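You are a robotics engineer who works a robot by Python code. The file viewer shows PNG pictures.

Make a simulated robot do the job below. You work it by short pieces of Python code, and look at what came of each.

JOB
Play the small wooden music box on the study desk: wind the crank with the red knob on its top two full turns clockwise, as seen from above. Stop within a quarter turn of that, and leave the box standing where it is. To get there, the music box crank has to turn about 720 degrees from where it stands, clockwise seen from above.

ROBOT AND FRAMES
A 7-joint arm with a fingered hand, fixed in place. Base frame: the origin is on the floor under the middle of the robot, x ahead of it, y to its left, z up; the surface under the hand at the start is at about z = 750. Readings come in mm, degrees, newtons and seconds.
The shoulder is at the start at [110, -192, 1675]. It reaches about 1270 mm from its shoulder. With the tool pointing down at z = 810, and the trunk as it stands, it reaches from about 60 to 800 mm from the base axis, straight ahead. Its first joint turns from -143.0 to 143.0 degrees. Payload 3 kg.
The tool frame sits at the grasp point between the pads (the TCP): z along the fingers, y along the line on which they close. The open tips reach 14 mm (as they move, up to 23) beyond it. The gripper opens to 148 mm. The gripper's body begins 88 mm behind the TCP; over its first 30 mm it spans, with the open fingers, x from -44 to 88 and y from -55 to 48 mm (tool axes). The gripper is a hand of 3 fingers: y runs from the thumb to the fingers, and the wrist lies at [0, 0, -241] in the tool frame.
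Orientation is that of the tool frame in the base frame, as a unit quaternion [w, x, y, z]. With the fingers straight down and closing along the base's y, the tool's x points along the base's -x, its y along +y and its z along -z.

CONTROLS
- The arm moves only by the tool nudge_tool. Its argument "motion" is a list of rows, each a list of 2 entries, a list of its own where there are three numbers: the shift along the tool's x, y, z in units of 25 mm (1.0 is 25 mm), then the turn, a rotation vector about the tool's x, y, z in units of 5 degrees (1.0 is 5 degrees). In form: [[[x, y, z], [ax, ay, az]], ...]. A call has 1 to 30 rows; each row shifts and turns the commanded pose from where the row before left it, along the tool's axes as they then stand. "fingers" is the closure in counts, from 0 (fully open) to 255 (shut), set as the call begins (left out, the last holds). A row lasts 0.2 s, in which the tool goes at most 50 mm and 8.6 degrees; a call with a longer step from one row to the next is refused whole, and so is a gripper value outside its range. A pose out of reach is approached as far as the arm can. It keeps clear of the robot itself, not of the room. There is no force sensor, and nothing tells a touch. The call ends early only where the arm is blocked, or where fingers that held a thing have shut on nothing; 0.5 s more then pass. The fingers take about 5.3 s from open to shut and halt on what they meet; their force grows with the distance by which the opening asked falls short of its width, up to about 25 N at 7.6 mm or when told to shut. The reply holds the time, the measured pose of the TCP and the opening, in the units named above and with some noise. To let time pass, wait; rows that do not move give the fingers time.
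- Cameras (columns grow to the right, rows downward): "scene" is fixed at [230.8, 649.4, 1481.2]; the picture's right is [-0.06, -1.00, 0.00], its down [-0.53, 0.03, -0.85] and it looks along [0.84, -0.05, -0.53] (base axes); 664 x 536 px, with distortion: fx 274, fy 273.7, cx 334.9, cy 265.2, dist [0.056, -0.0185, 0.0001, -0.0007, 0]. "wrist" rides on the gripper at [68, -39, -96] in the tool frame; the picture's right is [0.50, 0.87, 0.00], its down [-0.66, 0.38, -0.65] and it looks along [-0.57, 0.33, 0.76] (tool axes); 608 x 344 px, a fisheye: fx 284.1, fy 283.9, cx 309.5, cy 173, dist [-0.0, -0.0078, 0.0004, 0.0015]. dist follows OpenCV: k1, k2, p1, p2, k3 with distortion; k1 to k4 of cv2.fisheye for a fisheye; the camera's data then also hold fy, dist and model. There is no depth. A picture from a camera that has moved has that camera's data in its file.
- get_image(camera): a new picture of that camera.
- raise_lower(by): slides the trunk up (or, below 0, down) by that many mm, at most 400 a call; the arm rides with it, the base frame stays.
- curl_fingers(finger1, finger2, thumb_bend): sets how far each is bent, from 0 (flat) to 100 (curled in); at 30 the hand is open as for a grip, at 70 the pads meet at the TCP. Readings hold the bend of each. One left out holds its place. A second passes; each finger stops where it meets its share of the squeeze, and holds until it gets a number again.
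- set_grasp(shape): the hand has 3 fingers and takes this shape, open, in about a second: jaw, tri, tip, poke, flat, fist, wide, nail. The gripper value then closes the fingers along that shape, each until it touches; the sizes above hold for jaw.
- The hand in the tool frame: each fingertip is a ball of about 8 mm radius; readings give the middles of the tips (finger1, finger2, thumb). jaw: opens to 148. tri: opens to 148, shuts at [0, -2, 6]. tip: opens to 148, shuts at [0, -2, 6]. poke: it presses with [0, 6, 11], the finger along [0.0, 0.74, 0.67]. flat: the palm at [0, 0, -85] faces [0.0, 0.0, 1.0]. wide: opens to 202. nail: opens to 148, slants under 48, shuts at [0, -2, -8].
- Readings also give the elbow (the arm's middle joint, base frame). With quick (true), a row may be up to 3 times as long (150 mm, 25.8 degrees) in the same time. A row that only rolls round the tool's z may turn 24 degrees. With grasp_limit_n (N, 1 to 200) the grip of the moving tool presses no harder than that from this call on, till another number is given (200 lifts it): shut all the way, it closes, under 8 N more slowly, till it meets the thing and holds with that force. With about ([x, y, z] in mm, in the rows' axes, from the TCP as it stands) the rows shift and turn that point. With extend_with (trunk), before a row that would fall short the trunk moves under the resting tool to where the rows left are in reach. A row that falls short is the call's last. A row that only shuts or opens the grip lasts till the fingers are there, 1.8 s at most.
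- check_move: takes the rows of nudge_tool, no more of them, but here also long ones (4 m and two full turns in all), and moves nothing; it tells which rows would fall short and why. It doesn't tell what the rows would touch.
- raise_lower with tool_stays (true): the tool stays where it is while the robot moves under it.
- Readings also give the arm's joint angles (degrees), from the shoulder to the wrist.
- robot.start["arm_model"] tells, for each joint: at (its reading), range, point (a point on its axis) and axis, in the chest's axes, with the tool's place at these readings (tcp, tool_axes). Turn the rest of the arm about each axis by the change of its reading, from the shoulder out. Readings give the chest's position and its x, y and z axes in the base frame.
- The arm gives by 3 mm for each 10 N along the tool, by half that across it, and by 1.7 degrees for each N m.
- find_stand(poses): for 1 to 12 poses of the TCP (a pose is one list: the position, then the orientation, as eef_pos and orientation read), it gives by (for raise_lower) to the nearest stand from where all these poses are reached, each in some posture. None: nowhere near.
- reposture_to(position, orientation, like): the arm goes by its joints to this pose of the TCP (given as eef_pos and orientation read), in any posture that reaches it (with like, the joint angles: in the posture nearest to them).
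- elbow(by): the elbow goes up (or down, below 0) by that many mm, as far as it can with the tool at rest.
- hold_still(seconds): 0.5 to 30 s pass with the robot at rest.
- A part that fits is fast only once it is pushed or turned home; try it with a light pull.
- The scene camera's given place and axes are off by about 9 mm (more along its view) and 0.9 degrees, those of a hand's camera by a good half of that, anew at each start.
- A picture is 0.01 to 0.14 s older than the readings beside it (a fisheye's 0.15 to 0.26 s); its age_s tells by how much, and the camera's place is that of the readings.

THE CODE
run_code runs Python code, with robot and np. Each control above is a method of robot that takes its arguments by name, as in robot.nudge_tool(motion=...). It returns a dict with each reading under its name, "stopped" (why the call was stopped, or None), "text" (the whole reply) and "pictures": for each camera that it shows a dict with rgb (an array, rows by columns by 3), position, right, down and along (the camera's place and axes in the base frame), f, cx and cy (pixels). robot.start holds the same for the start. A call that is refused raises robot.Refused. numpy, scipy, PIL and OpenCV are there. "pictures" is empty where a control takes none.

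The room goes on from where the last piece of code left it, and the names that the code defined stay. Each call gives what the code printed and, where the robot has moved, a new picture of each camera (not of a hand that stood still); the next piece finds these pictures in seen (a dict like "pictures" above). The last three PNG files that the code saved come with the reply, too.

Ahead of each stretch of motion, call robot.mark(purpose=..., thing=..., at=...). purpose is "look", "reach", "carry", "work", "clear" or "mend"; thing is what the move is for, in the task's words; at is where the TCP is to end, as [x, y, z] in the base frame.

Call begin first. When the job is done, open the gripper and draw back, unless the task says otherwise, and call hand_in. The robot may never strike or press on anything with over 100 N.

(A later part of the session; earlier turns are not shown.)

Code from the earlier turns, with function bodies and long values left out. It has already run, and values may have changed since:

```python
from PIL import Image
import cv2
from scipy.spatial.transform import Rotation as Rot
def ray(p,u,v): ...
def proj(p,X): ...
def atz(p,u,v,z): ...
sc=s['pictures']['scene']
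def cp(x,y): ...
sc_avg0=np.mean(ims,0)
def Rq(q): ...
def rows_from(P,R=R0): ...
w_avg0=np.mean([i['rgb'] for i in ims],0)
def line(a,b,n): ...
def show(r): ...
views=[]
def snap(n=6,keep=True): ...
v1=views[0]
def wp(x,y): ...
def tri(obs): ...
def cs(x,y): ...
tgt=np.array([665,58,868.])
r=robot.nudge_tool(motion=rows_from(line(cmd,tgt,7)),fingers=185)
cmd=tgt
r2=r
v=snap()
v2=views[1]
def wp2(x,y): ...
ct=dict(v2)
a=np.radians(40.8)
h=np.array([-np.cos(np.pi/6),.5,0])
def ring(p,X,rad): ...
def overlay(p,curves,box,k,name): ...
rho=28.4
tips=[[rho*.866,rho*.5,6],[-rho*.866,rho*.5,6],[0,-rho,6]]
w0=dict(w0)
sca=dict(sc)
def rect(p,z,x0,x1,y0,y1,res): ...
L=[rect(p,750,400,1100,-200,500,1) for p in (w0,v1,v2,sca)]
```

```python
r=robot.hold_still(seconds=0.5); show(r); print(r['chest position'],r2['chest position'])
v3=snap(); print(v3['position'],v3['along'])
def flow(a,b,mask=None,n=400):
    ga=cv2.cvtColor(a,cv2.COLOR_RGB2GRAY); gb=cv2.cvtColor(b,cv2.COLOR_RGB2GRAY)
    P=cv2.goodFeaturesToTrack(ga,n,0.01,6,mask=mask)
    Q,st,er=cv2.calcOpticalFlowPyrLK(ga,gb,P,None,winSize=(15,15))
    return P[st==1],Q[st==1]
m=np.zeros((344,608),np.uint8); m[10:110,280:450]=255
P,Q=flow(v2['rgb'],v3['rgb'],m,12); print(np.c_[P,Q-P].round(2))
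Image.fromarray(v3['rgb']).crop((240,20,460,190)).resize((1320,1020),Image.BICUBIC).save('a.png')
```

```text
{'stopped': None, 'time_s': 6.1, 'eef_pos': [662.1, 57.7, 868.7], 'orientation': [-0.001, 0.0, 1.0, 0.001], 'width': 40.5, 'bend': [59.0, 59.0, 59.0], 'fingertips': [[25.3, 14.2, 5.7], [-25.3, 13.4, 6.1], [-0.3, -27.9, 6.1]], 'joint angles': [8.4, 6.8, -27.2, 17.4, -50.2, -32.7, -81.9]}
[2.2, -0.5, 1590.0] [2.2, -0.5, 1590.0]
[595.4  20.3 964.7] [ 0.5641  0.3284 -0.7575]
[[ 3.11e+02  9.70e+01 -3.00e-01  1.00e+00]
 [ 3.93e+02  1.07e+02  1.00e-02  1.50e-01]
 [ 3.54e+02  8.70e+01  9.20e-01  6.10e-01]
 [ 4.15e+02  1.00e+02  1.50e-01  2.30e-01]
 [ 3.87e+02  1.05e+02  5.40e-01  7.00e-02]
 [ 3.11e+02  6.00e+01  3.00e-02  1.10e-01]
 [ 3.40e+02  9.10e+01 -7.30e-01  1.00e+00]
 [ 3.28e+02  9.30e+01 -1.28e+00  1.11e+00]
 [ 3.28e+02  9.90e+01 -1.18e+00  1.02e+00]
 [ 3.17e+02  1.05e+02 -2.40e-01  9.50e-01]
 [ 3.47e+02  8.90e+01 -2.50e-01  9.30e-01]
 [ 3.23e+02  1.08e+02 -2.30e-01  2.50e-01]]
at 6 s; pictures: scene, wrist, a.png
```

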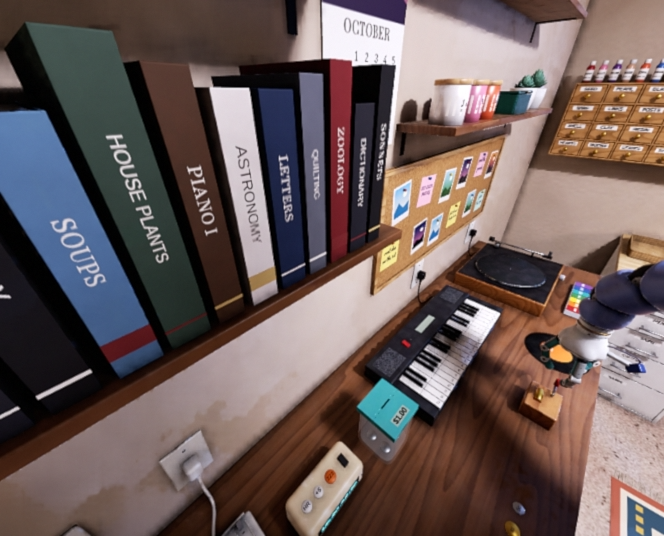

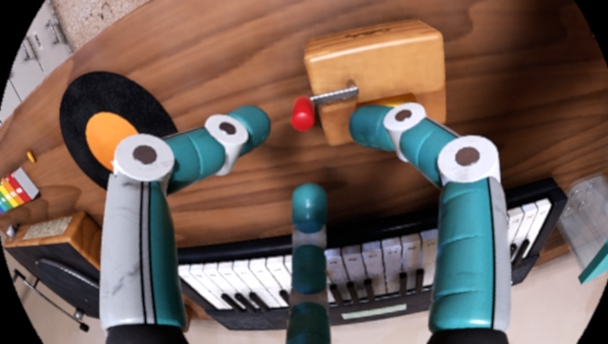

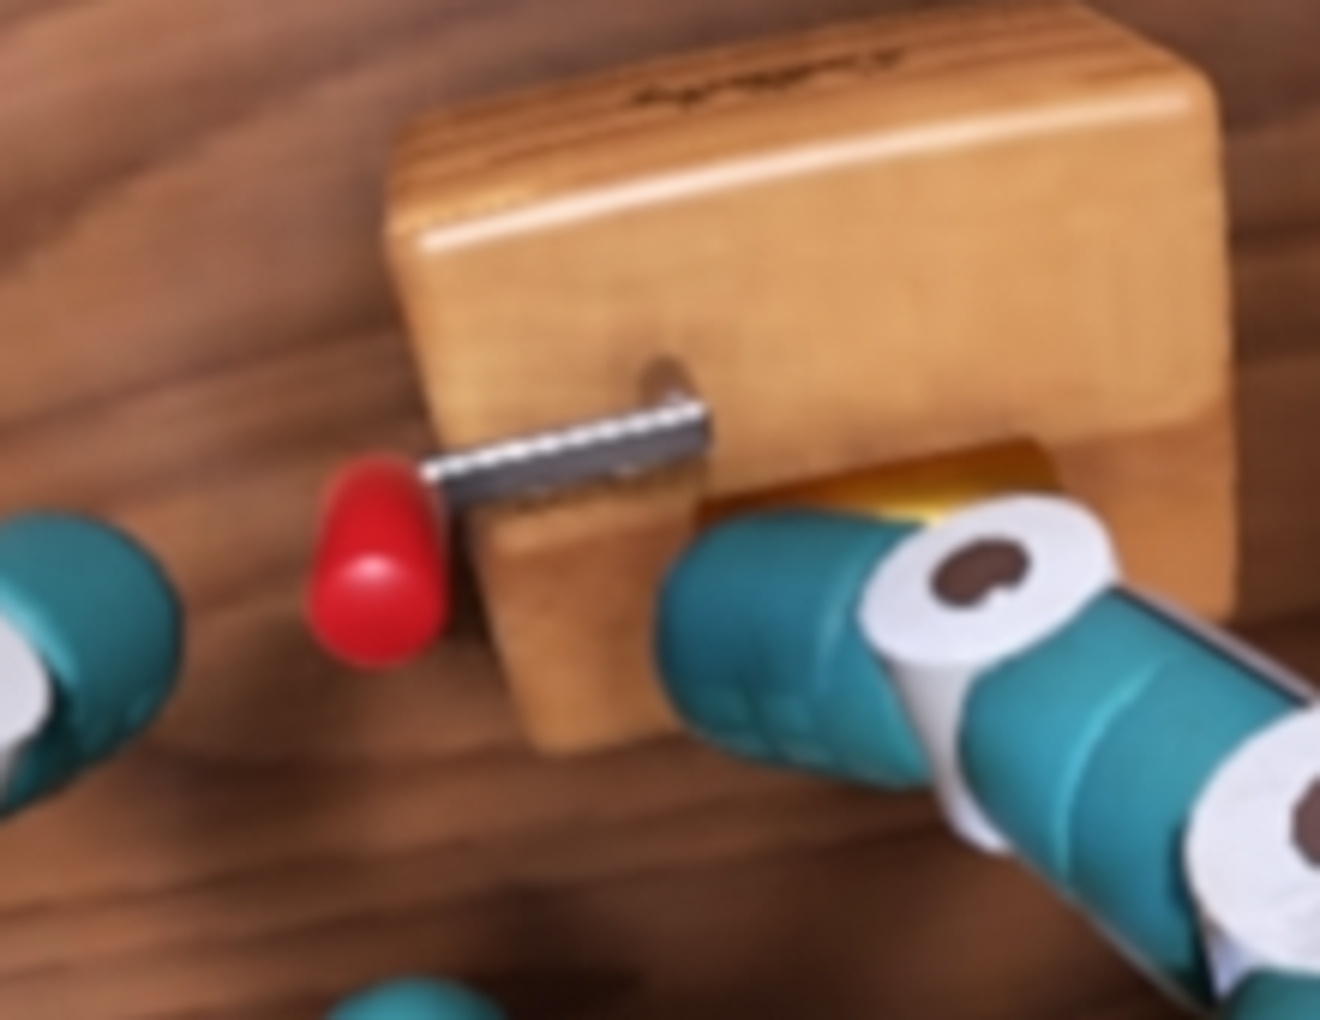

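```python
cams=[w0,v1,v3,sca]
# masks of the fingers in the wrist pictures
def fmask(polys,shape):
    m=np.full(shape,255,np.uint8)
    for p in polys: cv2.fillPoly(m,[np.array(p,np.int32)],0)
    return m
masks=[fmask([[(115,50),(168,55),(150,160),(190,344),(80,344),(68,150)],[(455,50),(510,55),(550,150),(535,344),(430,344),(470,170)],[(288,238),(330,238),(335,344),(283,344)]],(344,608)),
 fmask([[(165,98),(225,83),(243,110),(205,170),(155,195),(188,344),(80,344),(78,140)],[(378,88),(460,85),(535,140),(525,344),(428,344),(460,195),(378,130)],[(286,198),(332,198),(335,344),(283,344)]],(344,608)),
 fmask([[(200,110),(260,98),(277,128),(235,180),(175,200),(190,344),(95,344),(98,175),(110,135)],[(343,105),(420,96),(505,140),(518,190),(515,344),(422,344),(433,195),(345,145)],[(286,178),(333,178),(337,344),(280,344)]],(344,608)),
 fmask([[(478,300),(530,200),(664,150),(664,235),(580,270),(565,322),(525,346),(512,340)]],(536,664))]
for m in masks[:3]:
    yy,xx=np.mgrid[:344,:608]; m[np.hypot(xx-309.5,yy-173)>295]=0
def hp(im):
    g=np.log(cv2.cvtColor(im,cv2.COLOR_RGB2GRAY).astype(np.float32)+10); return cv2.GaussianBlur(g,(0,0),1.5)-cv2.GaussianBlur(g,(0,0),7)
def matches(z,poly,excl,ref=1,half=18,srch=(8,8,8,26),step=22,thr=.8):
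    x0,x1,y0,y1=380,1120,-320,520
    R=[hp(rect(p,z,x0,x1,y0,y1,1)) for p in cams]
    M=[cv2.erode(rect({**p,'rgb':m},z,x0,x1,y0,y1,1),np.ones((2*half+9,2*half+9)))>250 for p,m in zip(cams,masks)]
    out=[]
    for i in range(50,y1-y0-50,step):
        for j in range(50,x1-x0-50,step):
            X=(float(x0+j),float(y1-i))
            if not M[ref][i,j] or cv2.pointPolygonTest(np.array(poly,np.float32),X,False)<0: continue
            if any(np.hypot(X[0]-e[0],X[1]-e[1])<e[2] for e in excl): continue
            T=R[ref][i-half:i+half+1,j-half:j+half+1]
            gy,gx=np.gradient(T); ev=np.linalg.eigvalsh([[np.sum(gx*gx),np.sum(gx*gy)],[np.sum(gx*gy),np.sum(gy*gy)]])
            if ev[0]<0.08*ev[1]: continue
            ob={ref:proj(cams[ref],[X[0],X[1],z])[0]}
            for k in range(4):
                if k==ref or not M[k][i,j]: continue
                S=srch[k]; W=R[k][i-half-S:i+half+S+1,j-half-S:j+half+S+1]
                c=cv2.matchTemplate(W,T,cv2.TM_CCOEFF_NORMED); a,b=np.unravel_index(c.argmax(),c.shape)
                if c[a,b]<thr or a in(0,2*S) or b in (0,2*S): continue
                g=np.array([c[a,b+1]-c[a,b-1],c[a+1,b]-c[a-1,b]])/2
                hxy=(c[a+1,b+1]+c[a-1,b-1]-c[a+1,b-1]-c[a-1,b+1])/4
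                H=np.array([[c[a,b+1]+c[a,b-1]-2*c[a,b],hxy],[hxy,c[a+1,b]+c[a-1,b]-2*c[a,b]]])
                d=np.clip(-np.linalg.solve(H,g),-1,1)
                ob[k]=proj(cams[k],[X[0]+b-S+d[0],X[1]-(a-S+d[1]),z])[0]
            if len(ob)>1: out.append((np.array([X[0],X[1],z]),ob))
    return out
F1=matches(750,[(380,250),(900,-290),(1060,-300),(1050,-230),(940,-130),(940,0),(560,380),(420,400)],[(650,105,105)])
print(tri([(w0,(393,177)),(v1,(442,267)),(sca,(406-6,343))]), tri([(w0,(311,191)),(v3,(375,313))]))
F2=matches(790,[(620,380),(950,50),(1010,110),(680,440)],[],srch=(7,7,7,9))
print(len(F1),len(F2),[sum(k in o for _,o in F1) for k in range(4)],[sum(k in o for _,o in F2) for k in range(4)])
for X,o in F1+F2: print(X,{k:(atz(cams[k],*uv,X[2])-X)[:2].round(1).tolist() for k,uv in o.items() if k!=1})
```

```text
(array([818.7, 411.4, 811.8]), [array([0.7, 1. ]), array([-0.5, -0.4]), array([0.3, 0.3])]) (array([907.4, 316.9, 808.7]), [array([ 0.1, -0. ]), array([-0.,  0.])])
25 27 [5, 25, 15, 18] [24, 27, 19, 3]
[452. 294. 750.] {3: [3.1, -14.1]}
[452. 272. 750.] {3: [2.3, -13.8]}
[474. 272. 750.] {3: [1.9, -12.3]}
[738. 184. 750.] {3: [-2.4, -16.9]}
[760. 162. 750.] {0: [0.7, -0.5], 3: [-3.7, -16.3]}
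[760. 140. 750.] {0: [0.8, -0.2], 3: [-3.6, -16.4]}
[760.  74. 750.] {0: [1.7, -0.1], 3: [-5.2, -15.3]}
[716. -58. 750.] {2: [-0.7, -0.8], 3: [-6.9, -14.9]}
[716. -80. 750.] {2: [-0.7, -0.7], 3: [-6.8, -15.7]}
[738. -80. 750.] {2: [-0.9, -0.9], 3: [-6.5, -17.0]}
[ 760. -102.  750.] {2: [-0.8, -0.7], 3: [-7.2, -17.0]}
[ 782. -124.  750.] {2: [-0.8, -0.5], 3: [-8.3, -17.7]}
[ 782. -146.  750.] {2: [-0.9, -0.4], 3: [-8.7, -16.0]}
[ 804. -146.  750.] {2: [-0.9, -0.4], 3: [-8.3, -18.0]}
[ 870. -234.  750.] {3: [-11.8, -16.5]}
[ 892. -234.  750.] {2: [-1.7, 0.6], 3: [-11.2, -20.4]}
[ 914. -234.  750.] {2: [-0.9, -0.1]}
[ 936. -234.  750.] {2: [-0.6, -0.2]}
[ 980. -234.  750.] {0: [1.1, 3.2], 2: [-3.0, 1.2]}
[1002. -234.  750.] {0: [0.4, 2.1], 2: [-3.2, 0.9]}
[ 892. -256.  750.] {3: [-12.2, -17.5]}
[ 914. -256.  750.] {3: [-12.9, -18.6]}
[ 958. -256.  750.] {2: [-1.9, 1.3]}
[ 980. -256.  750.] {2: [-2.0, 2.0]}
[1002. -256.  750.] {2: [-3.0, 0.8]}
[782. 338. 790.] {0: [2.0, -4.6]}
[782. 316. 790.] {0: [1.9, -4.3]}
[804. 316. 790.] {0: [2.3, -4.1]}
[782. 294. 790.] {0: [1.8, -4.5]}
[804. 294. 790.] {0: [1.6, -4.1]}
[826. 294. 790.] {0: [2.2, -3.2], 2: [2.2, 1.7]}
[738. 272. 790.] {0: [1.8, -2.3], 3: [-7.2, -1.1]}
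[804. 272. 790.] {0: [0.9, -3.3], 2: [2.1, 1.3]}
[826. 272. 790.] {0: [1.3, -2.7], 2: [1.9, 1.1]}
[848. 272. 790.] {0: [-0.4, -4.1], 2: [2.2, 1.3]}
[760. 250. 790.] {0: [1.7, -1.2], 3: [-8.3, 0.0]}
[782. 250. 790.] {0: [-2.1, -5.2], 2: [1.2, 0.1]}
[826. 250. 790.] {0: [-4.3, -6.7], 2: [-0.2, -0.9]}
[848. 250. 790.] {0: [-2.5, -6.0], 2: [2.0, 1.1]}
[782. 228. 790.] {2: [-2.6, -3.0]}
[804. 228. 790.] {2: [1.3, 0.2]}
[936. 140. 790.] {0: [-4.9, -3.9]}
[958. 140. 790.] {0: [-5.8, -4.4], 2: [2.0, -0.9]}
[892. 118. 790.] {0: [4.0, 2.9], 2: [-3.5, -3.0]}
[914. 118. 790.] {0: [0.0, 0.9], 2: [0.1, -1.8]}
[958. 118. 790.] {0: [-5.2, -4.6], 2: [1.7, -0.8]}
[980. 118. 790.] {0: [-6.1, -4.2], 2: [2.6, -0.7]}
[914.  96. 790.] {0: [2.9, 3.7], 2: [-3.5, -3.2], 3: [-8.2, -6.7]}
[936.  96. 790.] {0: [0.0, 1.4], 2: [0.7, -1.0]}
[958.  96. 790.] {0: [-4.7, -2.8], 2: [0.9, -0.9]}
[980.  96. 790.] {0: [-5.8, -3.5], 2: [2.4, -0.5]}
[958.  74. 790.] {2: [0.9, -1.1]}
at 6 s; pictures: none, as the robot has not moved
```

```python
from scipy.optimize import least_squares
def adj(p,dt,dr):
    q=dict(p); R=Rot.from_rotvec(np.radians(dr)); q['position']=p['position']+dt
    for k in('right','down','along'): q[k]=R.apply(p[k])
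    return q
man={'A':{1:wp(372,272),2:wp2(384,224),3:cp(757,432)},'B':{1:wp(997,150),2:wp2(1216,80),3:cp(675,725)},'D':{1:wp(488,692),2:wp2(535,762),3:cp(397,250)},
 'Bbot':{1:wp(908,95),2:wp2(1068,0),3:cp(585,845)},'knobtop':{1:wp(365,525),2:wp2(377,598),3:cp(706,262)},'knobbot':{1:wp(368,476),2:wp2(382,516),3:cp(682,292)},
 'shaftbase':{1:wp(583,400),2:wp2(664,384),3:cp(620,425)},'drumcorner':{1:wp(872,426),2:wp2(1037,436)}}
Fs=[(X,o,0.5) for X,o in F1+F2]+[(tri([(cams[k],np.array(uv)) for k,uv in o.items()])[0],o,0.8) for o in man.values()]
def mk(x):
    cs_=[adj(cams[i],x[0:3]+x[12+6*i:15+6*i],x[3:6]+x[15+6*i:18+6*i]) for i in range(3)]
    return cs_+[adj(cams[3],x[6:9],x[9:12])]
ctb=dict(ct); 
for k in('position','right','down','along'): ctb[k]=ct[k]*np.array([-1,1,-1])
tipobs=np.array([[215+1080/7-.5,70+390/7-.5],[215+660/7-.5,70+912/7-.5],[215+245/7-.5,70+390/7-.5]])
def res(x,usetips=True):
    C=mk(x); Xs=x[32:].reshape(-1,3); out=[x[0:3]/3,x[3:6]/.35,x[6:9]/7,x[9:12]/.7]
    for i in range(3): out+=[x[12+6*i:15+6*i]/(1.2 if i==1 else .6),x[15+6*i:18+6*i]/.1]
    for k in range(4):
        idx=[i for i,f in enumerate(Fs) if k in f[1]]
        out.append(((proj(C[k],Xs[idx])-np.array([Fs[i][1][k] for i in idx]))/np.array([Fs[i][2] for i in idx])[:,None]).ravel())
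    out.append((Xs[:len(F1),2]-x[30])/1.5); out.append([(x[30]-750)/4,(x[31]-28.4)/1.])
    if usetips:
        rho=x[31]; T=np.array([[rho*.866,rho*.5,6],[-rho*.866,rho*.5,6],[0,-rho,6]])*[-1,1,-1]
        out.append((proj(adj(ctb,x[:3],x[3:6]),T)-tipobs).ravel()/1.2)
    return np.concatenate(out)
x0=np.r_[np.zeros(30),750,28.4,np.concatenate([f[0] for f in Fs])]
for ut in (False,True):
    sol=least_squares(res,x0,args=(ut,),loss='soft_l1',f_scale=2,max_nfev=40); x=sol.x
    print(ut,sol.cost,x[:32].round(2))
    for n,X in zip(man,x[32:].reshape(-1,3)[-len(man):]): print(n,X.round(1))
xb=x; CB=mk(x)
```

```text
False 55.17553625585127 [ 1.0600e+00  6.6000e-01  5.6000e-01 -8.6000e-01  4.0000e-01 -8.0000e-01
 -6.2000e+00 -3.7100e+00 -6.8700e+00  2.8000e-01 -6.7000e-01  5.0000e-01
 -2.6000e-01 -9.0000e-02  5.0000e-01  3.0000e-02  4.0000e-02  2.0000e-02
  4.1000e-01 -7.8000e-01 -1.5900e+00  4.0000e-02 -5.0000e-02 -1.0000e-02
  1.9000e-01  3.1000e-01 -1.1000e-01 -1.3000e-01  5.0000e-02 -6.0000e-02
  7.5103e+02  2.8400e+01]
A [641.6  40.8 800.3]
B [582.  103.4 800. ]
D [689.9  87.1 800.5]
Bbot [582.2 102.7 754.8]
knobtop [661.8  52.2 835.5]
knobbot [660.8  51.6 821.7]
shaftbase [641.6  73.1 804.6]
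drumcorner [625.8 113.8 796.7]
True 56.70521300441991 [ 2.5900e+00  3.5100e+00  5.4000e-01 -8.7000e-01  4.4000e-01 -6.2000e-01
 -6.2500e+00 -2.5000e+00 -7.0600e+00  2.9000e-01 -6.6000e-01  6.8000e-01
 -3.7000e-01 -7.0000e-02  4.8000e-01  3.0000e-02  5.0000e-02  2.0000e-02
  5.4000e-01 -8.3000e-01 -1.6100e+00  4.0000e-02 -6.0000e-02 -1.0000e-02
  2.7000e-01  3.0000e-01 -9.0000e-02 -1.3000e-01  4.0000e-02 -6.0000e-02
  7.5111e+02  2.9120e+01]
A [643.1  43.7 800.3]
B [583.3 106.1 800.1]
D [691.1  90.1 800.6]
Bbot [583.4 105.4 754.9]
knobtop [663.2  55.1 835.5]
knobbot [662.3  54.6 821.7]
shaftbase [642.9  76.  804.6]
drumcorner [627.1 116.6 796.8]
at 6 s; pictures: none, as the robot has not moved
```

```python
np.set_printoptions(suppress=True)
c1,c3=CB[1],CB[2]
def knob_edge(p,box,k=6,thr=.5):
    im=cv2.resize(p['rgb'][box[1]:box[3],box[0]:box[2]].astype(np.float32),None,fx=k,fy=k,interpolation=cv2.INTER_CUBIC)
    f=(im[...,0]-im[...,1])/(im[...,0]+im[...,1]+1)
    m=((f>thr)&(im[...,0]>70)&(im[...,2]>0.7*im[...,1])).astype(np.uint8)
    c=max(cv2.findContours(m,cv2.RETR_EXTERNAL,cv2.CHAIN_APPROX_NONE)[0],key=cv2.contourArea)[:,0]
    return (c[::6]+.5)/k-.5+box[:2]
E1=knob_edge(c1,(285,62,320,105),thr=.46); E3=knob_edge(c3,(283,88,322,140),thr=.46)
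def segdist(o,D,a,b):
    ts=np.linspace(0,1,41)[:,None]*(b-a)+a-o
    return np.sqrt(np.maximum((ts**2).sum(1)[None]-(D@ts.T)**2,0)).min(1)
def fitknob(obs,x0=(663,55,822,835,6)):
    DD=[(c['position'],np.array([ray(c,*e) for e in E])) for c,E in obs]
    f=lambda x: np.concatenate([segdist(o,D,np.array([x[0],x[1],x[2]]),np.array([x[0],x[1],x[3]]))-x[4] for o,D in DD])
    so=least_squares(f,x0,loss='soft_l1',f_scale=.3); return so.x.round(2),np.std(so.fun)
kn,e=fitknob([(c1,E1),(c3,E3)]); print(kn,e)
for z in (796,800,804): print('shaft base',atz(c3,*wp2(664,382),z).round(1))
for z in (808,812,816,820): print('arm',[atz(c3,*wp2(*q),z).round(1) for q in [(445,487),(680,431),(712,425)]])
print('box',[atz(c3,*wp2(*q),800).round(1) for q in [(384,224),(1216,80),(535,762)]])
overlay(c3,[E3,ring(c3,[kn[0],kn[1],kn[2]],kn[4]),ring(c3,[kn[0],kn[1],kn[3]],kn[4])],(280,65,380,140),13,'a.png')
overlay(c1,[E1,ring(c1,[kn[0],kn[1],kn[2]],kn[4]),ring(c1,[kn[0],kn[1],kn[3]],kn[4])],(280,50,360,105),16,'b.png')
```

```text
[663.56  55.46 821.91 835.2    6.04] 0.353153801702952
shaft base [644.6  78.1 796. ]
shaft base [643.5  76.9 800. ]
shaft base [642.4  75.6 804. ]
arm [array([662.2,  61.5, 808. ]), array([644.9,  78.6, 808. ]), array([642.7,  81. , 808. ])]
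arm [array([660.6,  60.6, 812. ]), array([643.8,  77.2, 812. ]), array([641.6,  79.5, 812. ])]
arm [array([659. ,  59.6, 816. ]), array([642.6,  75.8, 816. ]), array([640.4,  78.1, 816. ])]
arm [array([657.4,  58.6, 820. ]), array([641.4,  74.4, 820. ]), array([639.3,  76.6, 820. ])]
box [array([643. ,  43.7, 800. ]), array([583.4, 106. , 800. ]), array([691.1,  90.3, 800. ])]
at 6 s; pictures: a.png, b.png
```

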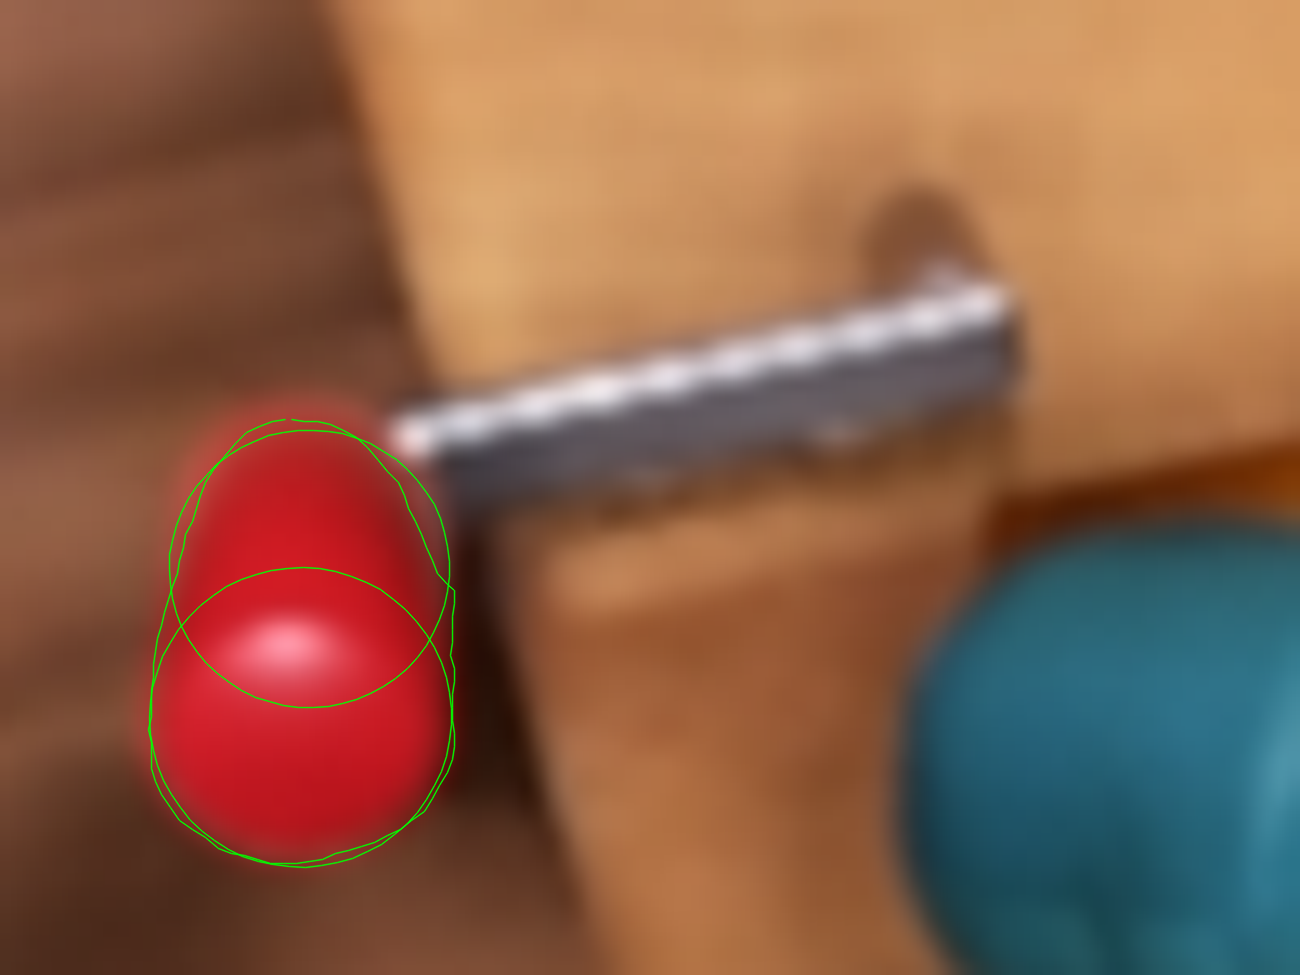

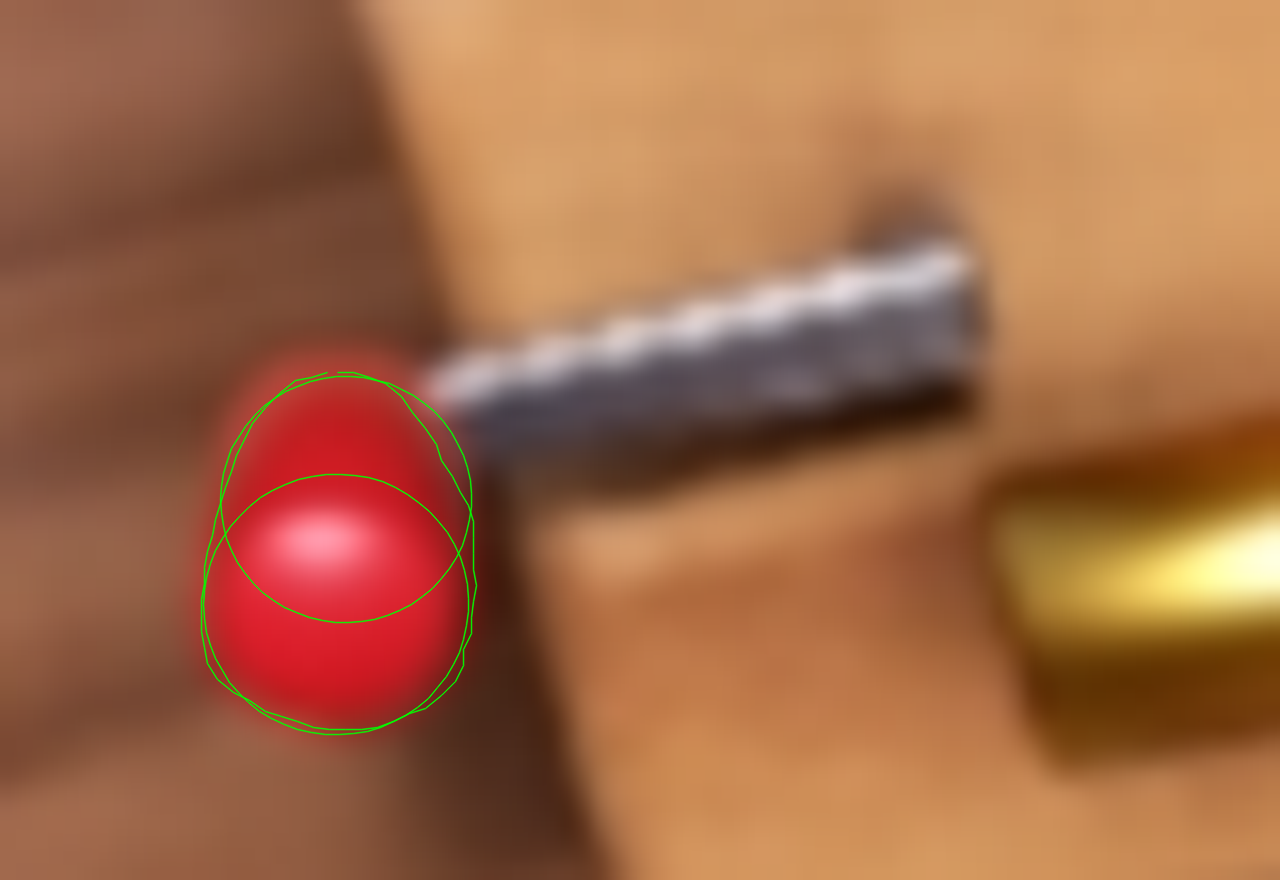

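```python
cur=np.array(r['eef_pos']); tgt=np.array([664.4,56,834.])
robot.mark(purpose='reach',thing='red knob of the music box crank',at=tgt.tolist())
r=robot.nudge_tool(motion=rows_from(line(cur,tgt,6))+[[[0,0,0],[0,0,0]]],fingers=212); show(r)
v4=snap(); print(v4['position'])
Image.fromarray(v4['rgb']).crop((240,20,500,220)).resize((1300,1000),Image.BICUBIC).save('a.png')
def scsnap(name='b.png',box=(500,345,600,440)):
    im=np.mean([robot.get_image(camera='scene')['pictures']['scene']['rgb'] for _ in range(5)],0).astype(np.uint8)
    Image.fromarray(im).crop(box).resize(((box[2]-box[0])*10,(box[3]-box[1])*10),Image.LANCZOS).save(name); return im
scsnap();
```

```text
{'stopped': None, 'time_s': 7.8, 'eef_pos': [666.2, 57.6, 832.5], 'orientation': [-0.002, 0.001, 1.0, 0.0], 'width': 24.2, 'bend': [63.0, 63.0, 64.0], 'fingertips': [[18.1, 10.4, 6.2], [-18.3, 9.4, 6.0], [0.4, -21.3, 6.4]], 'joint angles': [10.8, 7.1, -25.8, 15.5, -47.0, -30.9, -79.1]}
[597.9  18.8 929.3]
at 8 s; pictures: scene, wrist, a.png, b.png
```

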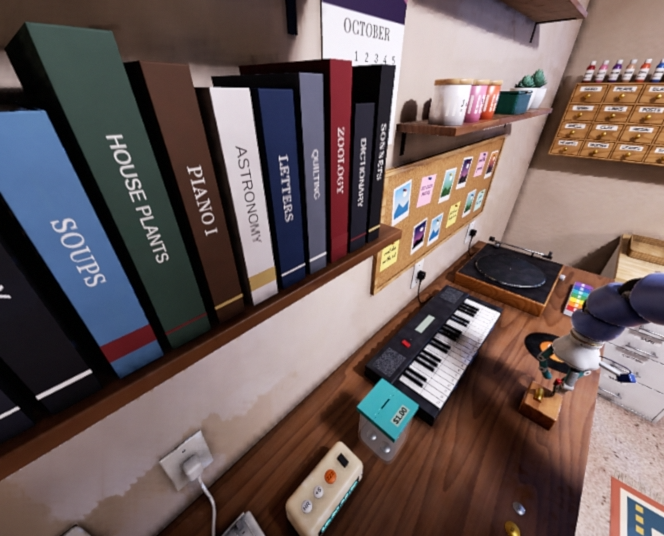

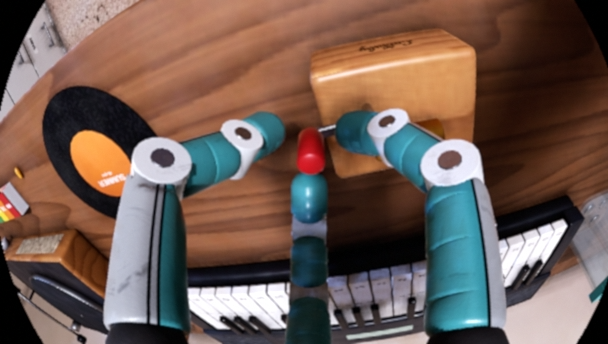

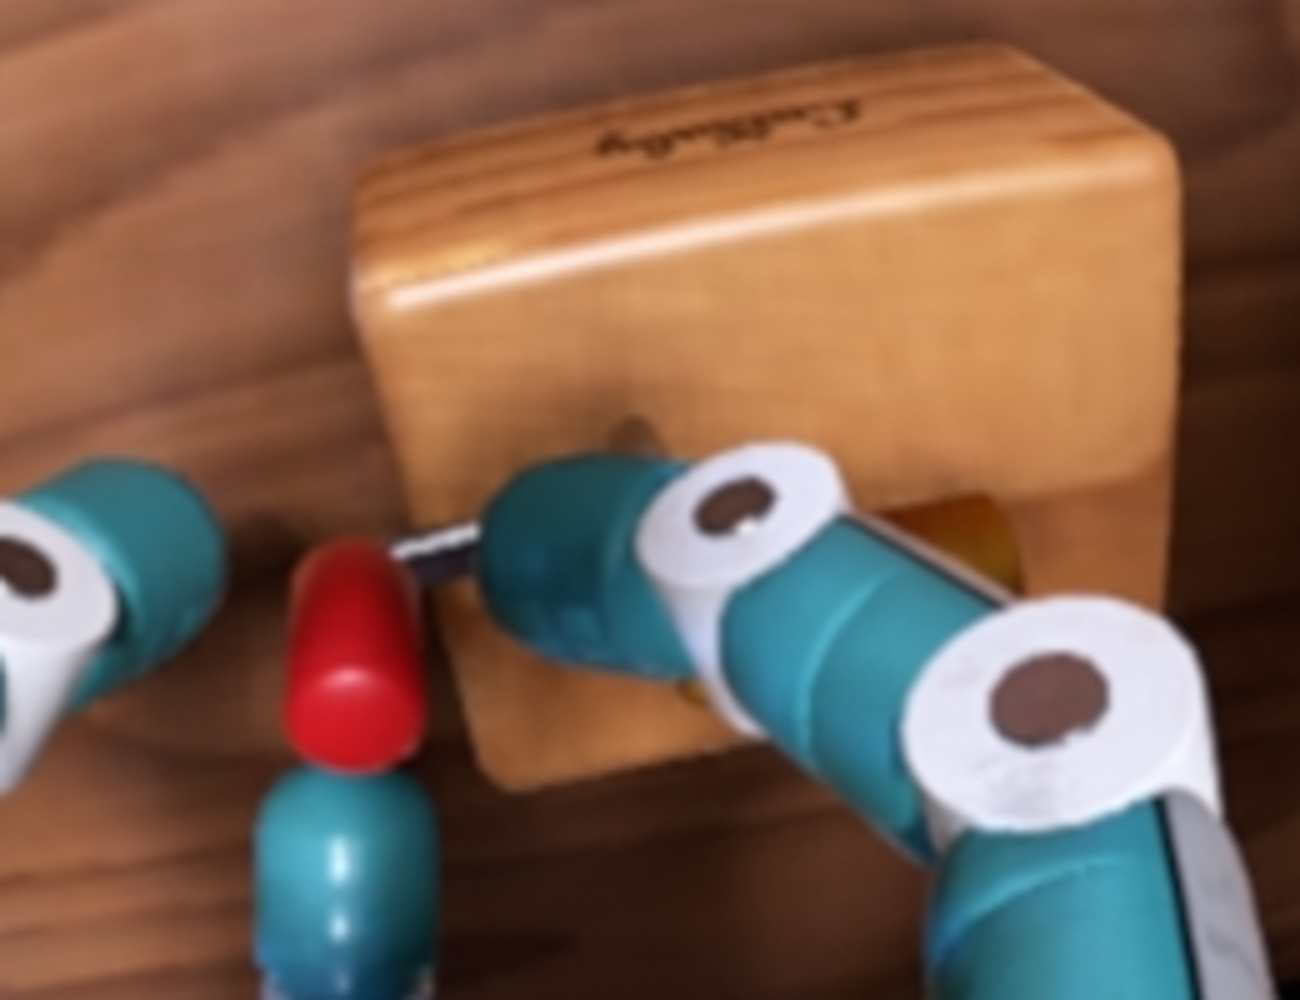

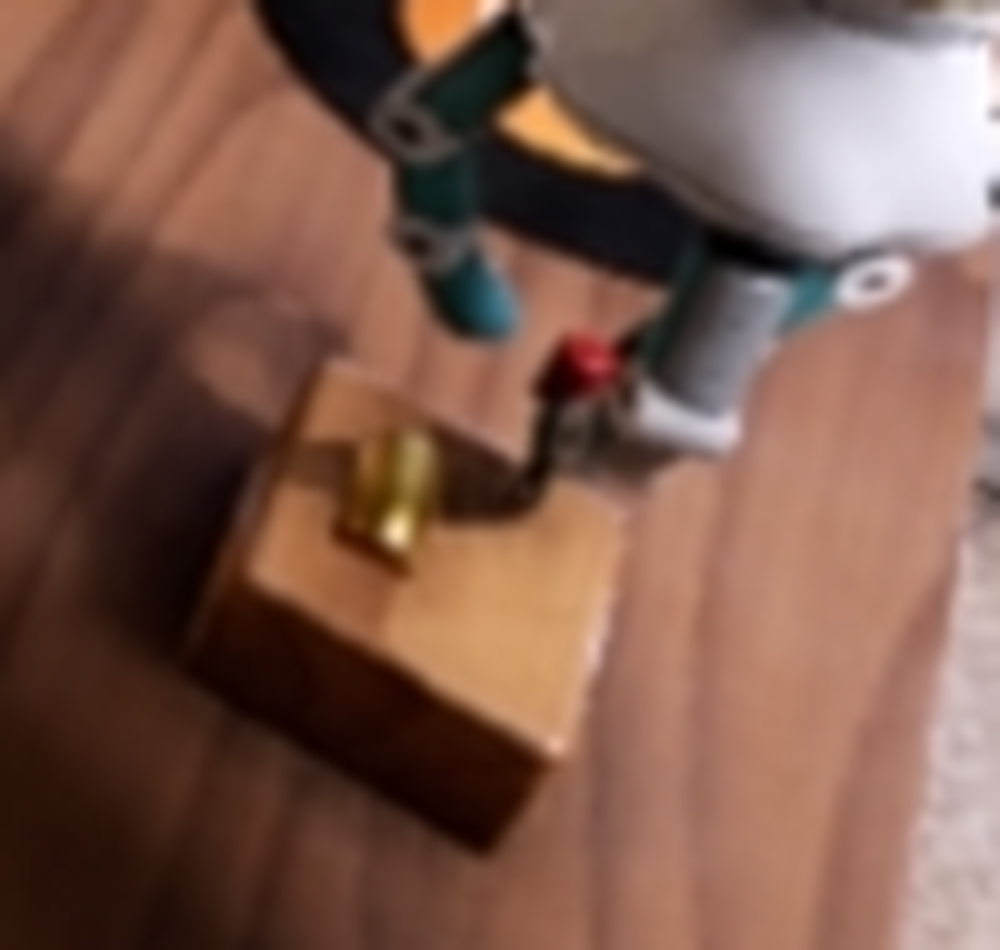

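```python
def wp4(x,y): return (240+x/5-.5,20+y/5-.5)
def cal(p): return adj(p,xb[:3],xb[3:6])
def plane_matches(pa,ma,pb,mb,z,box,excl=(),half=14,S=6,step=16,thr=.8,poly=None):
    x0,x1,y0,y1=box
    R=[hp(rect(p,z,x0,x1,y0,y1,1)) for p in (pa,pb)]
    M=[cv2.erode(rect({**p,'rgb':m},z,x0,x1,y0,y1,1),np.ones((2*half+9,2*half+9)))>250 for p,m in ((pa,ma),(pb,mb))]
    out=[]
    for i in range(30,y1-y0-30,step):
        for j in range(30,x1-x0-30,step):
            X=(float(x0+j),float(y1-i))
            if not(M[0][i,j] and M[1][i,j]) or any(np.hypot(X[0]-e[0],X[1]-e[1])<e[2] for e in excl): continue
            if poly is not None and cv2.pointPolygonTest(np.array(poly,np.float32),X,False)<0: continue
            T=R[0][i-half:i+half+1,j-half:j+half+1]
            gy,gx=np.gradient(T); ev=np.linalg.eigvalsh([[np.sum(gx*gx),np.sum(gx*gy)],[np.sum(gx*gy),np.sum(gy*gy)]])
            if ev[0]<0.06*ev[1]: continue
            c=cv2.matchTemplate(R[1][i-half-S:i+half+S+1,j-half-S:j+half+S+1],T,cv2.TM_CCOEFF_NORMED); a,b=np.unravel_index(c.argmax(),c.shape)
            if c[a,b]<thr or a in(0,2*S) or b in (0,2*S): continue
            g=np.array([c[a,b+1]-c[a,b-1],c[a+1,b]-c[a-1,b]])/2; hxy=(c[a+1,b+1]+c[a-1,b-1]-c[a+1,b-1]-c[a-1,b+1])/4
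            H=np.array([[c[a,b+1]+c[a,b-1]-2*c[a,b],hxy],[hxy,c[a+1,b]+c[a-1,b]-2*c[a,b]]]); d=np.clip(-np.linalg.solve(H,g),-1,1)
            out.append((np.array([X[0],X[1],z]),proj(pa,[X[0],X[1],z])[0],proj(pb,[X[0]+b-S+d[0],X[1]-(a-S+d[1]),z])[0]))
    return out
m4=fmask([[(125,135),(215,115),(270,103),(305,125),(325,120),(345,103),(400,100),(485,138),(515,344),(418,344),(420,195),(335,160),(337,344),(280,344),(283,160),(195,198),(198,344),(98,344)]],(344,608)); m4[np.hypot(xx-309.5,yy-173)>295]=0
deskpoly=[(380,250),(900,-290),(1060,-300),(1050,-230),(940,-130),(940,0),(560,380),(420,400)]
PM=plane_matches(cal(v3),masks[2],cal(v4),m4,751,(380,1120,-320,520),[(655,110,105)],poly=deskpoly); print(len(PM))
for n,q in dict(A=(350,278),B=(1182,140),D=(502,800),Bbot=(1005,44),shaftbase=(635,443),drumcorner=(992,492),knobtop=(355,705),knobbot=(354,597)).items(): man[n][4]=wp4(*q)
cams5=cams+[v4]
FT=F1+[(X,{2:a,4:b}) for X,a,b in PM]
Fs=[(X,o,0.5) for X,o in FT+F2]+[(tri([(cams5[k],np.array(uv)) for k,uv in o.items()])[0],o,0.5) for o in man.values()]
def mk(x):
    f=lambda p,i: adj(p,x[0:3]+x[i:i+3],x[3:6]+x[i+3:i+6])
    return [f(cams[i],12+6*i) for i in range(3)]+[adj(cams[3],x[6:9],x[9:12]),f(v4,32)]
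def res(x):
    C=mk(x); Xs=x[38:].reshape(-1,3); out=[x[0:3]/3,x[3:6]/.35,x[6:9]/7,x[9:12]/.7]
    for i in (12,18,24,32): out+=[x[i:i+3]/(1.2 if i==18 else .7),x[i+3:i+6]/.1]
    for k in range(5):
        idx=[i for i,f in enumerate(Fs) if k in f[1]]
        out.append(((proj(C[k],Xs[idx])-np.array([Fs[i][1][k] for i in idx]))/np.array([Fs[i][2] for i in idx])[:,None]).ravel())
    out.append((Xs[:len(FT),2]-x[30])/1.5); out.append([(x[30]-750)/4,(x[31]-28.4)/1.])
    mm=dict(zip(man,Xs[-len(man):])); out.append([(mm['Bbot'][2]-x[30]-1)/1,(mm['shaftbase'][2]-mm['A'][2])/1,*(mm['knobtop']-mm['knobbot'])[:2]/.4,*(mm['B']-mm['Bbot'])[:2]/.7])
    rho=x[31]; T=np.array([[rho*.866,rho*.5,6],[-rho*.866,rho*.5,6],[0,-rho,6]])*[-1,1,-1]
    out.append((proj(adj(ctb,x[:3],x[3:6]),T)-tipobs).ravel()/1.2)
    return np.concatenate(out)
sol=least_squares(res,np.r_[xb[:32],np.zeros(6),np.concatenate([f[0] for f in Fs])],loss='soft_l1',f_scale=2,max_nfev=40); x=sol.x
print(sol.cost,x[:38].round(2))
MM=dict(zip(man,x[38:].reshape(-1,3)[-len(man):]))
for n,X in MM.items(): print(n,X.round(1))
xb=x; CB=mk(x); c4=CB[4]
tcp4=v4['position']+x[32:35]+[68,39,-96]; print('tcp',tcp4)
rho=20.9
overlay(v4,[ring(adj(ctb,x[:3],x[3:6]),np.array(t)*[-1,1,-1],8) for t in [[rho*.866,rho*.5,6],[-rho*.866,rho*.5,6],[0,-rho,6]]]+[ring(c4,MM['knobtop'],6),ring(c4,MM['knobbot'],6)],(230,80,400,220),7,'a.png')
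```

```text
63
95.23981308678506 [  2.76   3.39   0.33  -0.75   0.47  -0.64  -7.67  -3.27  -6.55   0.43
  -0.77   0.65  -0.49  -0.07   0.63   0.04   0.06   0.02   0.31  -0.5
  -1.9    0.05  -0.1    0.01   0.17   0.92  -0.08  -0.14   0.02  -0.05
 751.36  29.08   0.27  -0.54   0.03  -0.02   0.05  -0.04]
A [642.7  44.2 801. ]
B [583.1 106.9 799.5]
D [690.3  90.9 801.6]
Bbot [583.3 106.8 752.9]
knobtop [662.1  55.5 837.8]
knobbot [662.1  55.4 821.9]
shaftbase [643.3  77.3 801.8]
drumcorner [626.6 115.9 799.8]
tcp [666.16718856  57.26212665 833.3334595 ]
at 8 s; pictures: a.png
```

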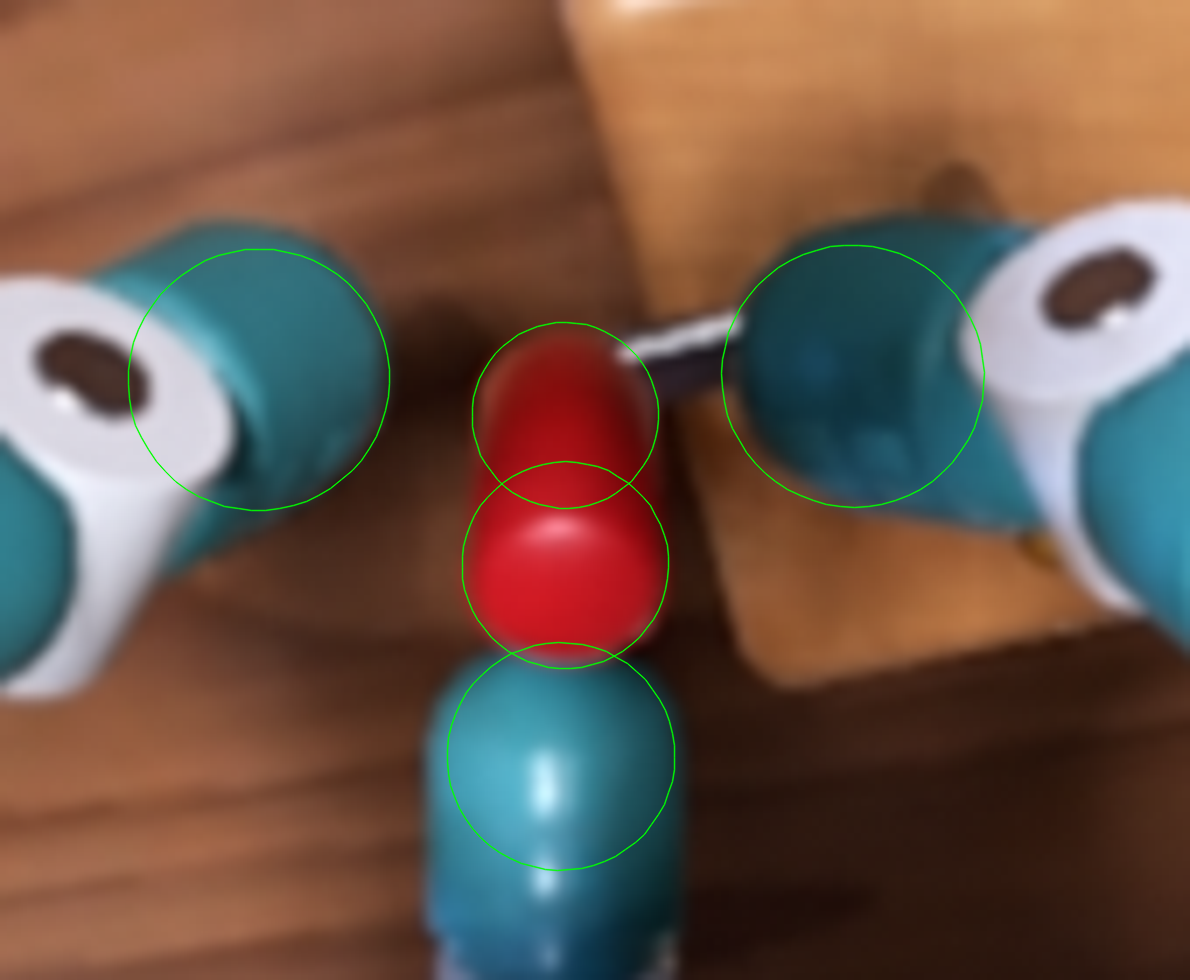

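```python
tgt=tcp4+[-4.7,-2.6,2.0]
robot.mark(purpose='reach',thing='red knob of the music box crank',at=tgt.round(1).tolist())
r=robot.nudge_tool(motion=rows_from(line(tcp4,tgt,2))+[[[0,0,0],[0,0,0]]],fingers=232,grasp_limit_n=6); show(r)
v5=snap(); print(v5['position']+[68,39,-96],tgt)
Image.fromarray(v5['rgb']).crop((240,20,500,220)).resize((1300,1000),Image.BICUBIC).save('a.png')
scsnap();
```

```text
{'stopped': None, 'time_s': 8.9, 'eef_pos': [661.0, 53.1, 834.9], 'orientation': [-0.001, 0.0, 1.0, 0.001], 'width': 13.4, 'bend': [67.0, 66.0, 67.0], 'fingertips': [[13.0, 7.0, 5.2], [-13.2, 7.9, 5.7], [0.7, -15.3, 5.7]], 'joint angles': [10.2, 6.7, -25.9, 16.2, -47.7, -31.2, -80.5]}
[660.5  53.3 834.9] [661.46718856  54.66212665 835.3334595 ]
at 9 s; pictures: scene, wrist, a.png, b.png
```

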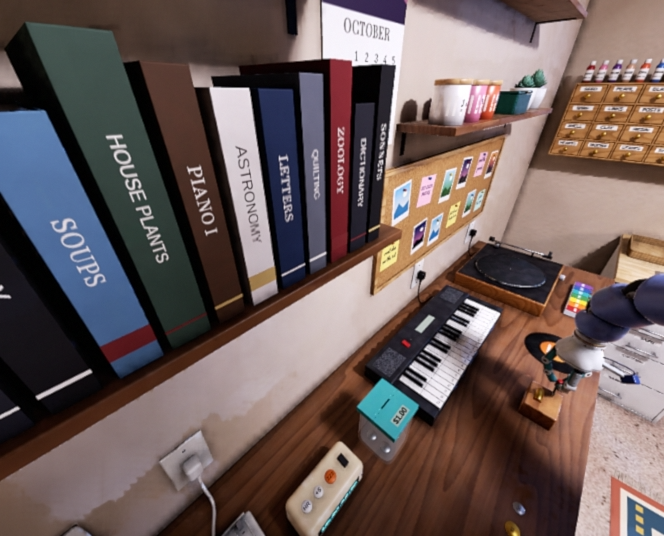

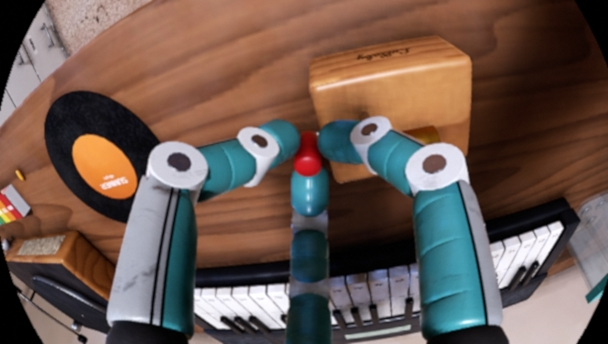

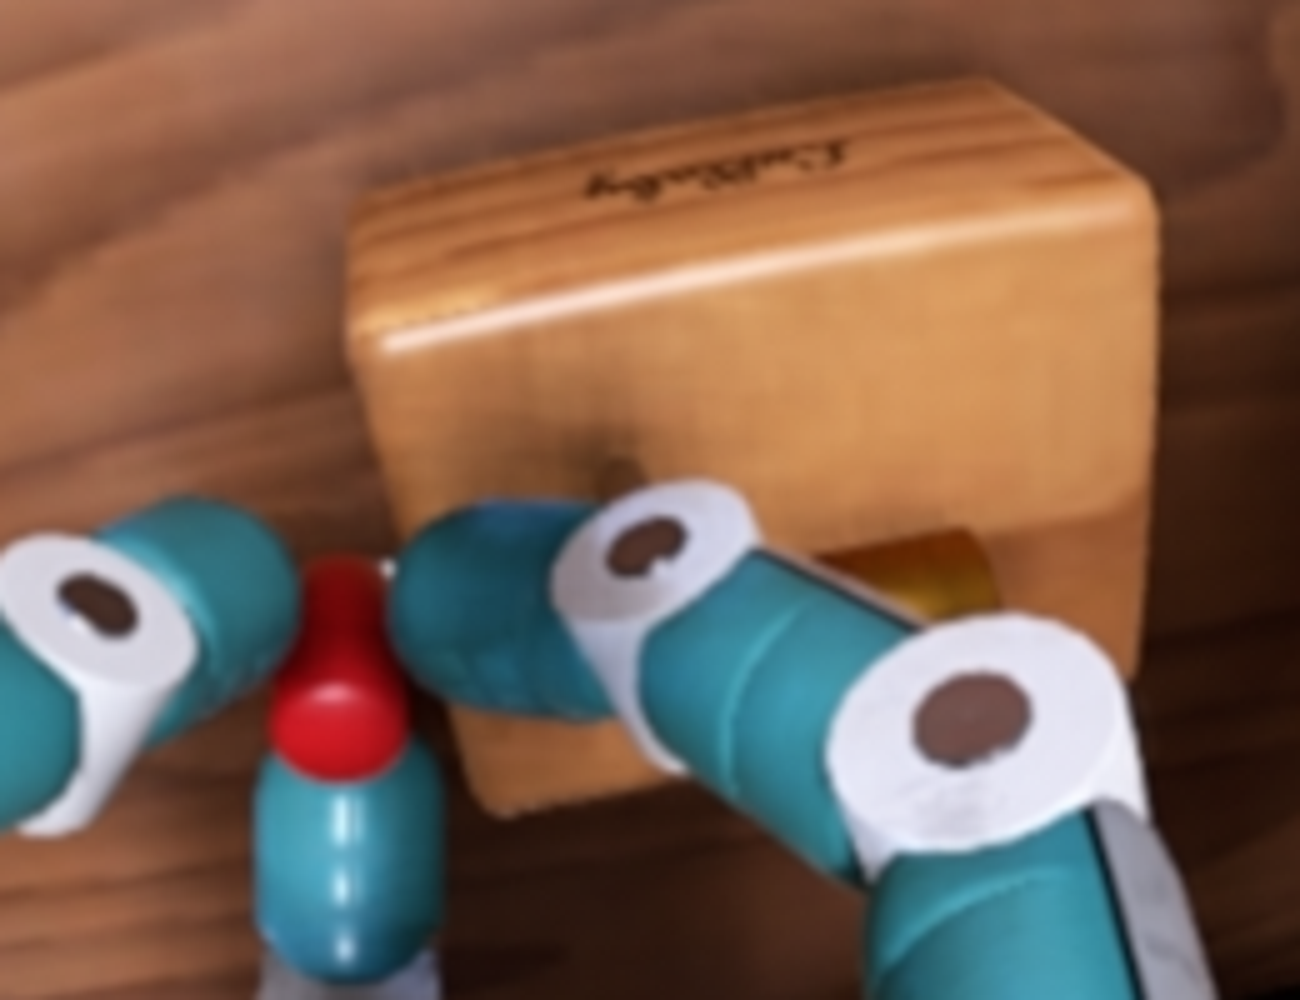

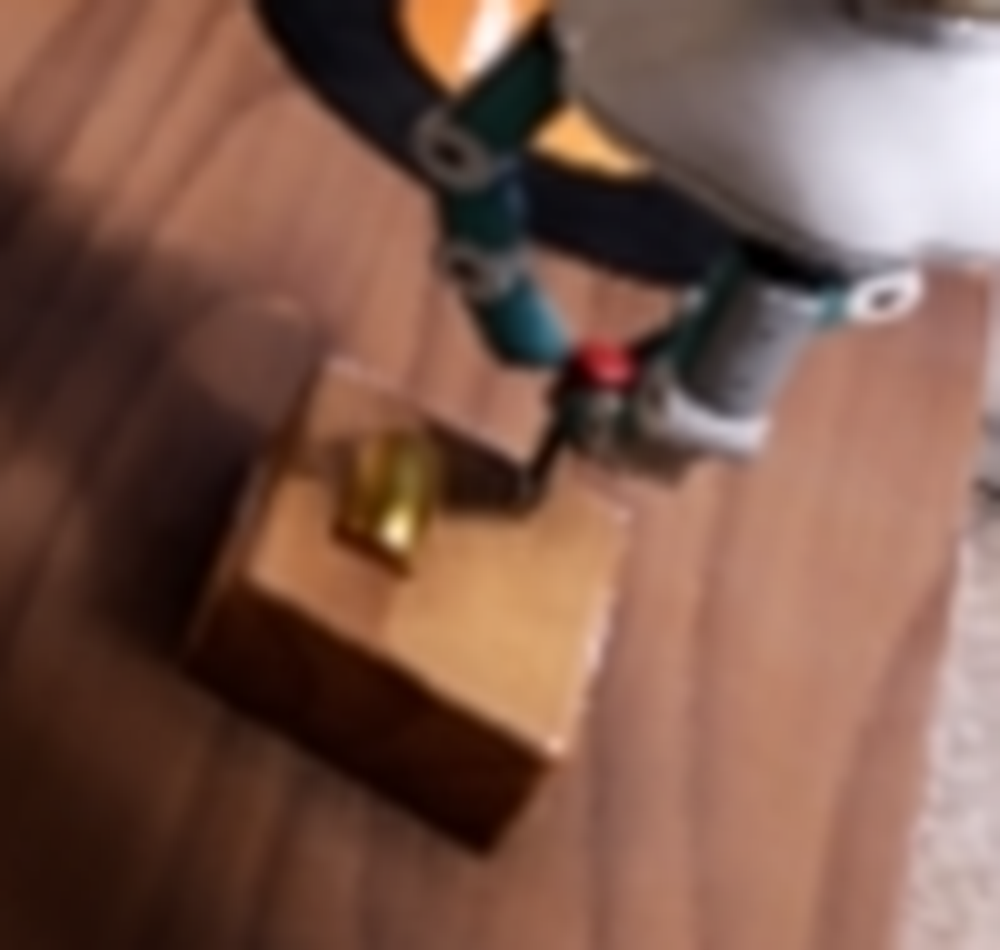

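```python
m5=fmask([[(140,138),(235,120),(280,110),(310,125),(335,112),(385,108),(470,140),(508,344),(410,344),(410,200),(335,168),(337,344),(280,344),(283,168),(205,200),(203,344),(103,344)]],(344,608)); m5[np.hypot(xx-309.5,yy-173)>295]=0
def resect(v,m=m5):
    p=cal(v)
    PM=plane_matches(c4,m4,p,m,xb[30],(380,1120,-320,520),[(660,115,110)],poly=deskpoly)
    X=np.array([q[0] for q in PM]); U=np.array([q[2] for q in PM])
    so=least_squares(lambda x: np.r_[(proj(adj(p,x[:3],x[3:]),X)-U).ravel()/.4,x[:3]/1.,x[3:]/.15],np.zeros(6),loss='soft_l1')
    q=adj(p,so.x[:3],so.x[3:])
    # TCP from the camera's pose
    Bq=np.array([q[k] for k in('right','down','along')]); B4=np.array([c4[k] for k in('right','down','along')])
    q['tcp']=q['position']+Bq.T@(B4@(tcp4-c4['position']))
    print('resect',len(PM),so.x.round(2),'tcp',q['tcp'].round(1)); return q
c5=resect(v5)
for n,q in dict(A=(345,328),B=(1160,188),D=(490,825),Bbot=(988,79),shaftbase=(623,482),drumcorner=(970,527),knobtop=(340,718),knobbot=(343,612)).items():
    print(n,atz(c5,*wp4(*q),MM[n][2]).round(1),atz(c4,*man[n][4],MM[n][2]).round(1))
```

```text
resect 95 [ 0.73  0.86 -0.88  0.17 -0.14 -0.02] tcp [661.4  54.7 834.3]
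A [643.   43.7 801. ] [642.5  43.9 801. ]
B [583.7 106.2 799.5] [583.  106.6 799.5]
D [690.4  90.7 801.6] [690.1  91.5 801.6]
Bbot [584.1 105.9 752.9] [583.4 106.7 752.9]
shaftbase [643.1  76.8 801.8] [643.1  77.2 801.8]
drumcorner [627.1 115.2 799.8] [626.7 116.  799.8]
knobtop [659.9  53.1 837.8] [662.2  55.7 837.8]
knobbot [659.9  53.2 821.9] [662.1  55.5 821.9]
at 9 s; pictures: none, as the robot has not moved
```

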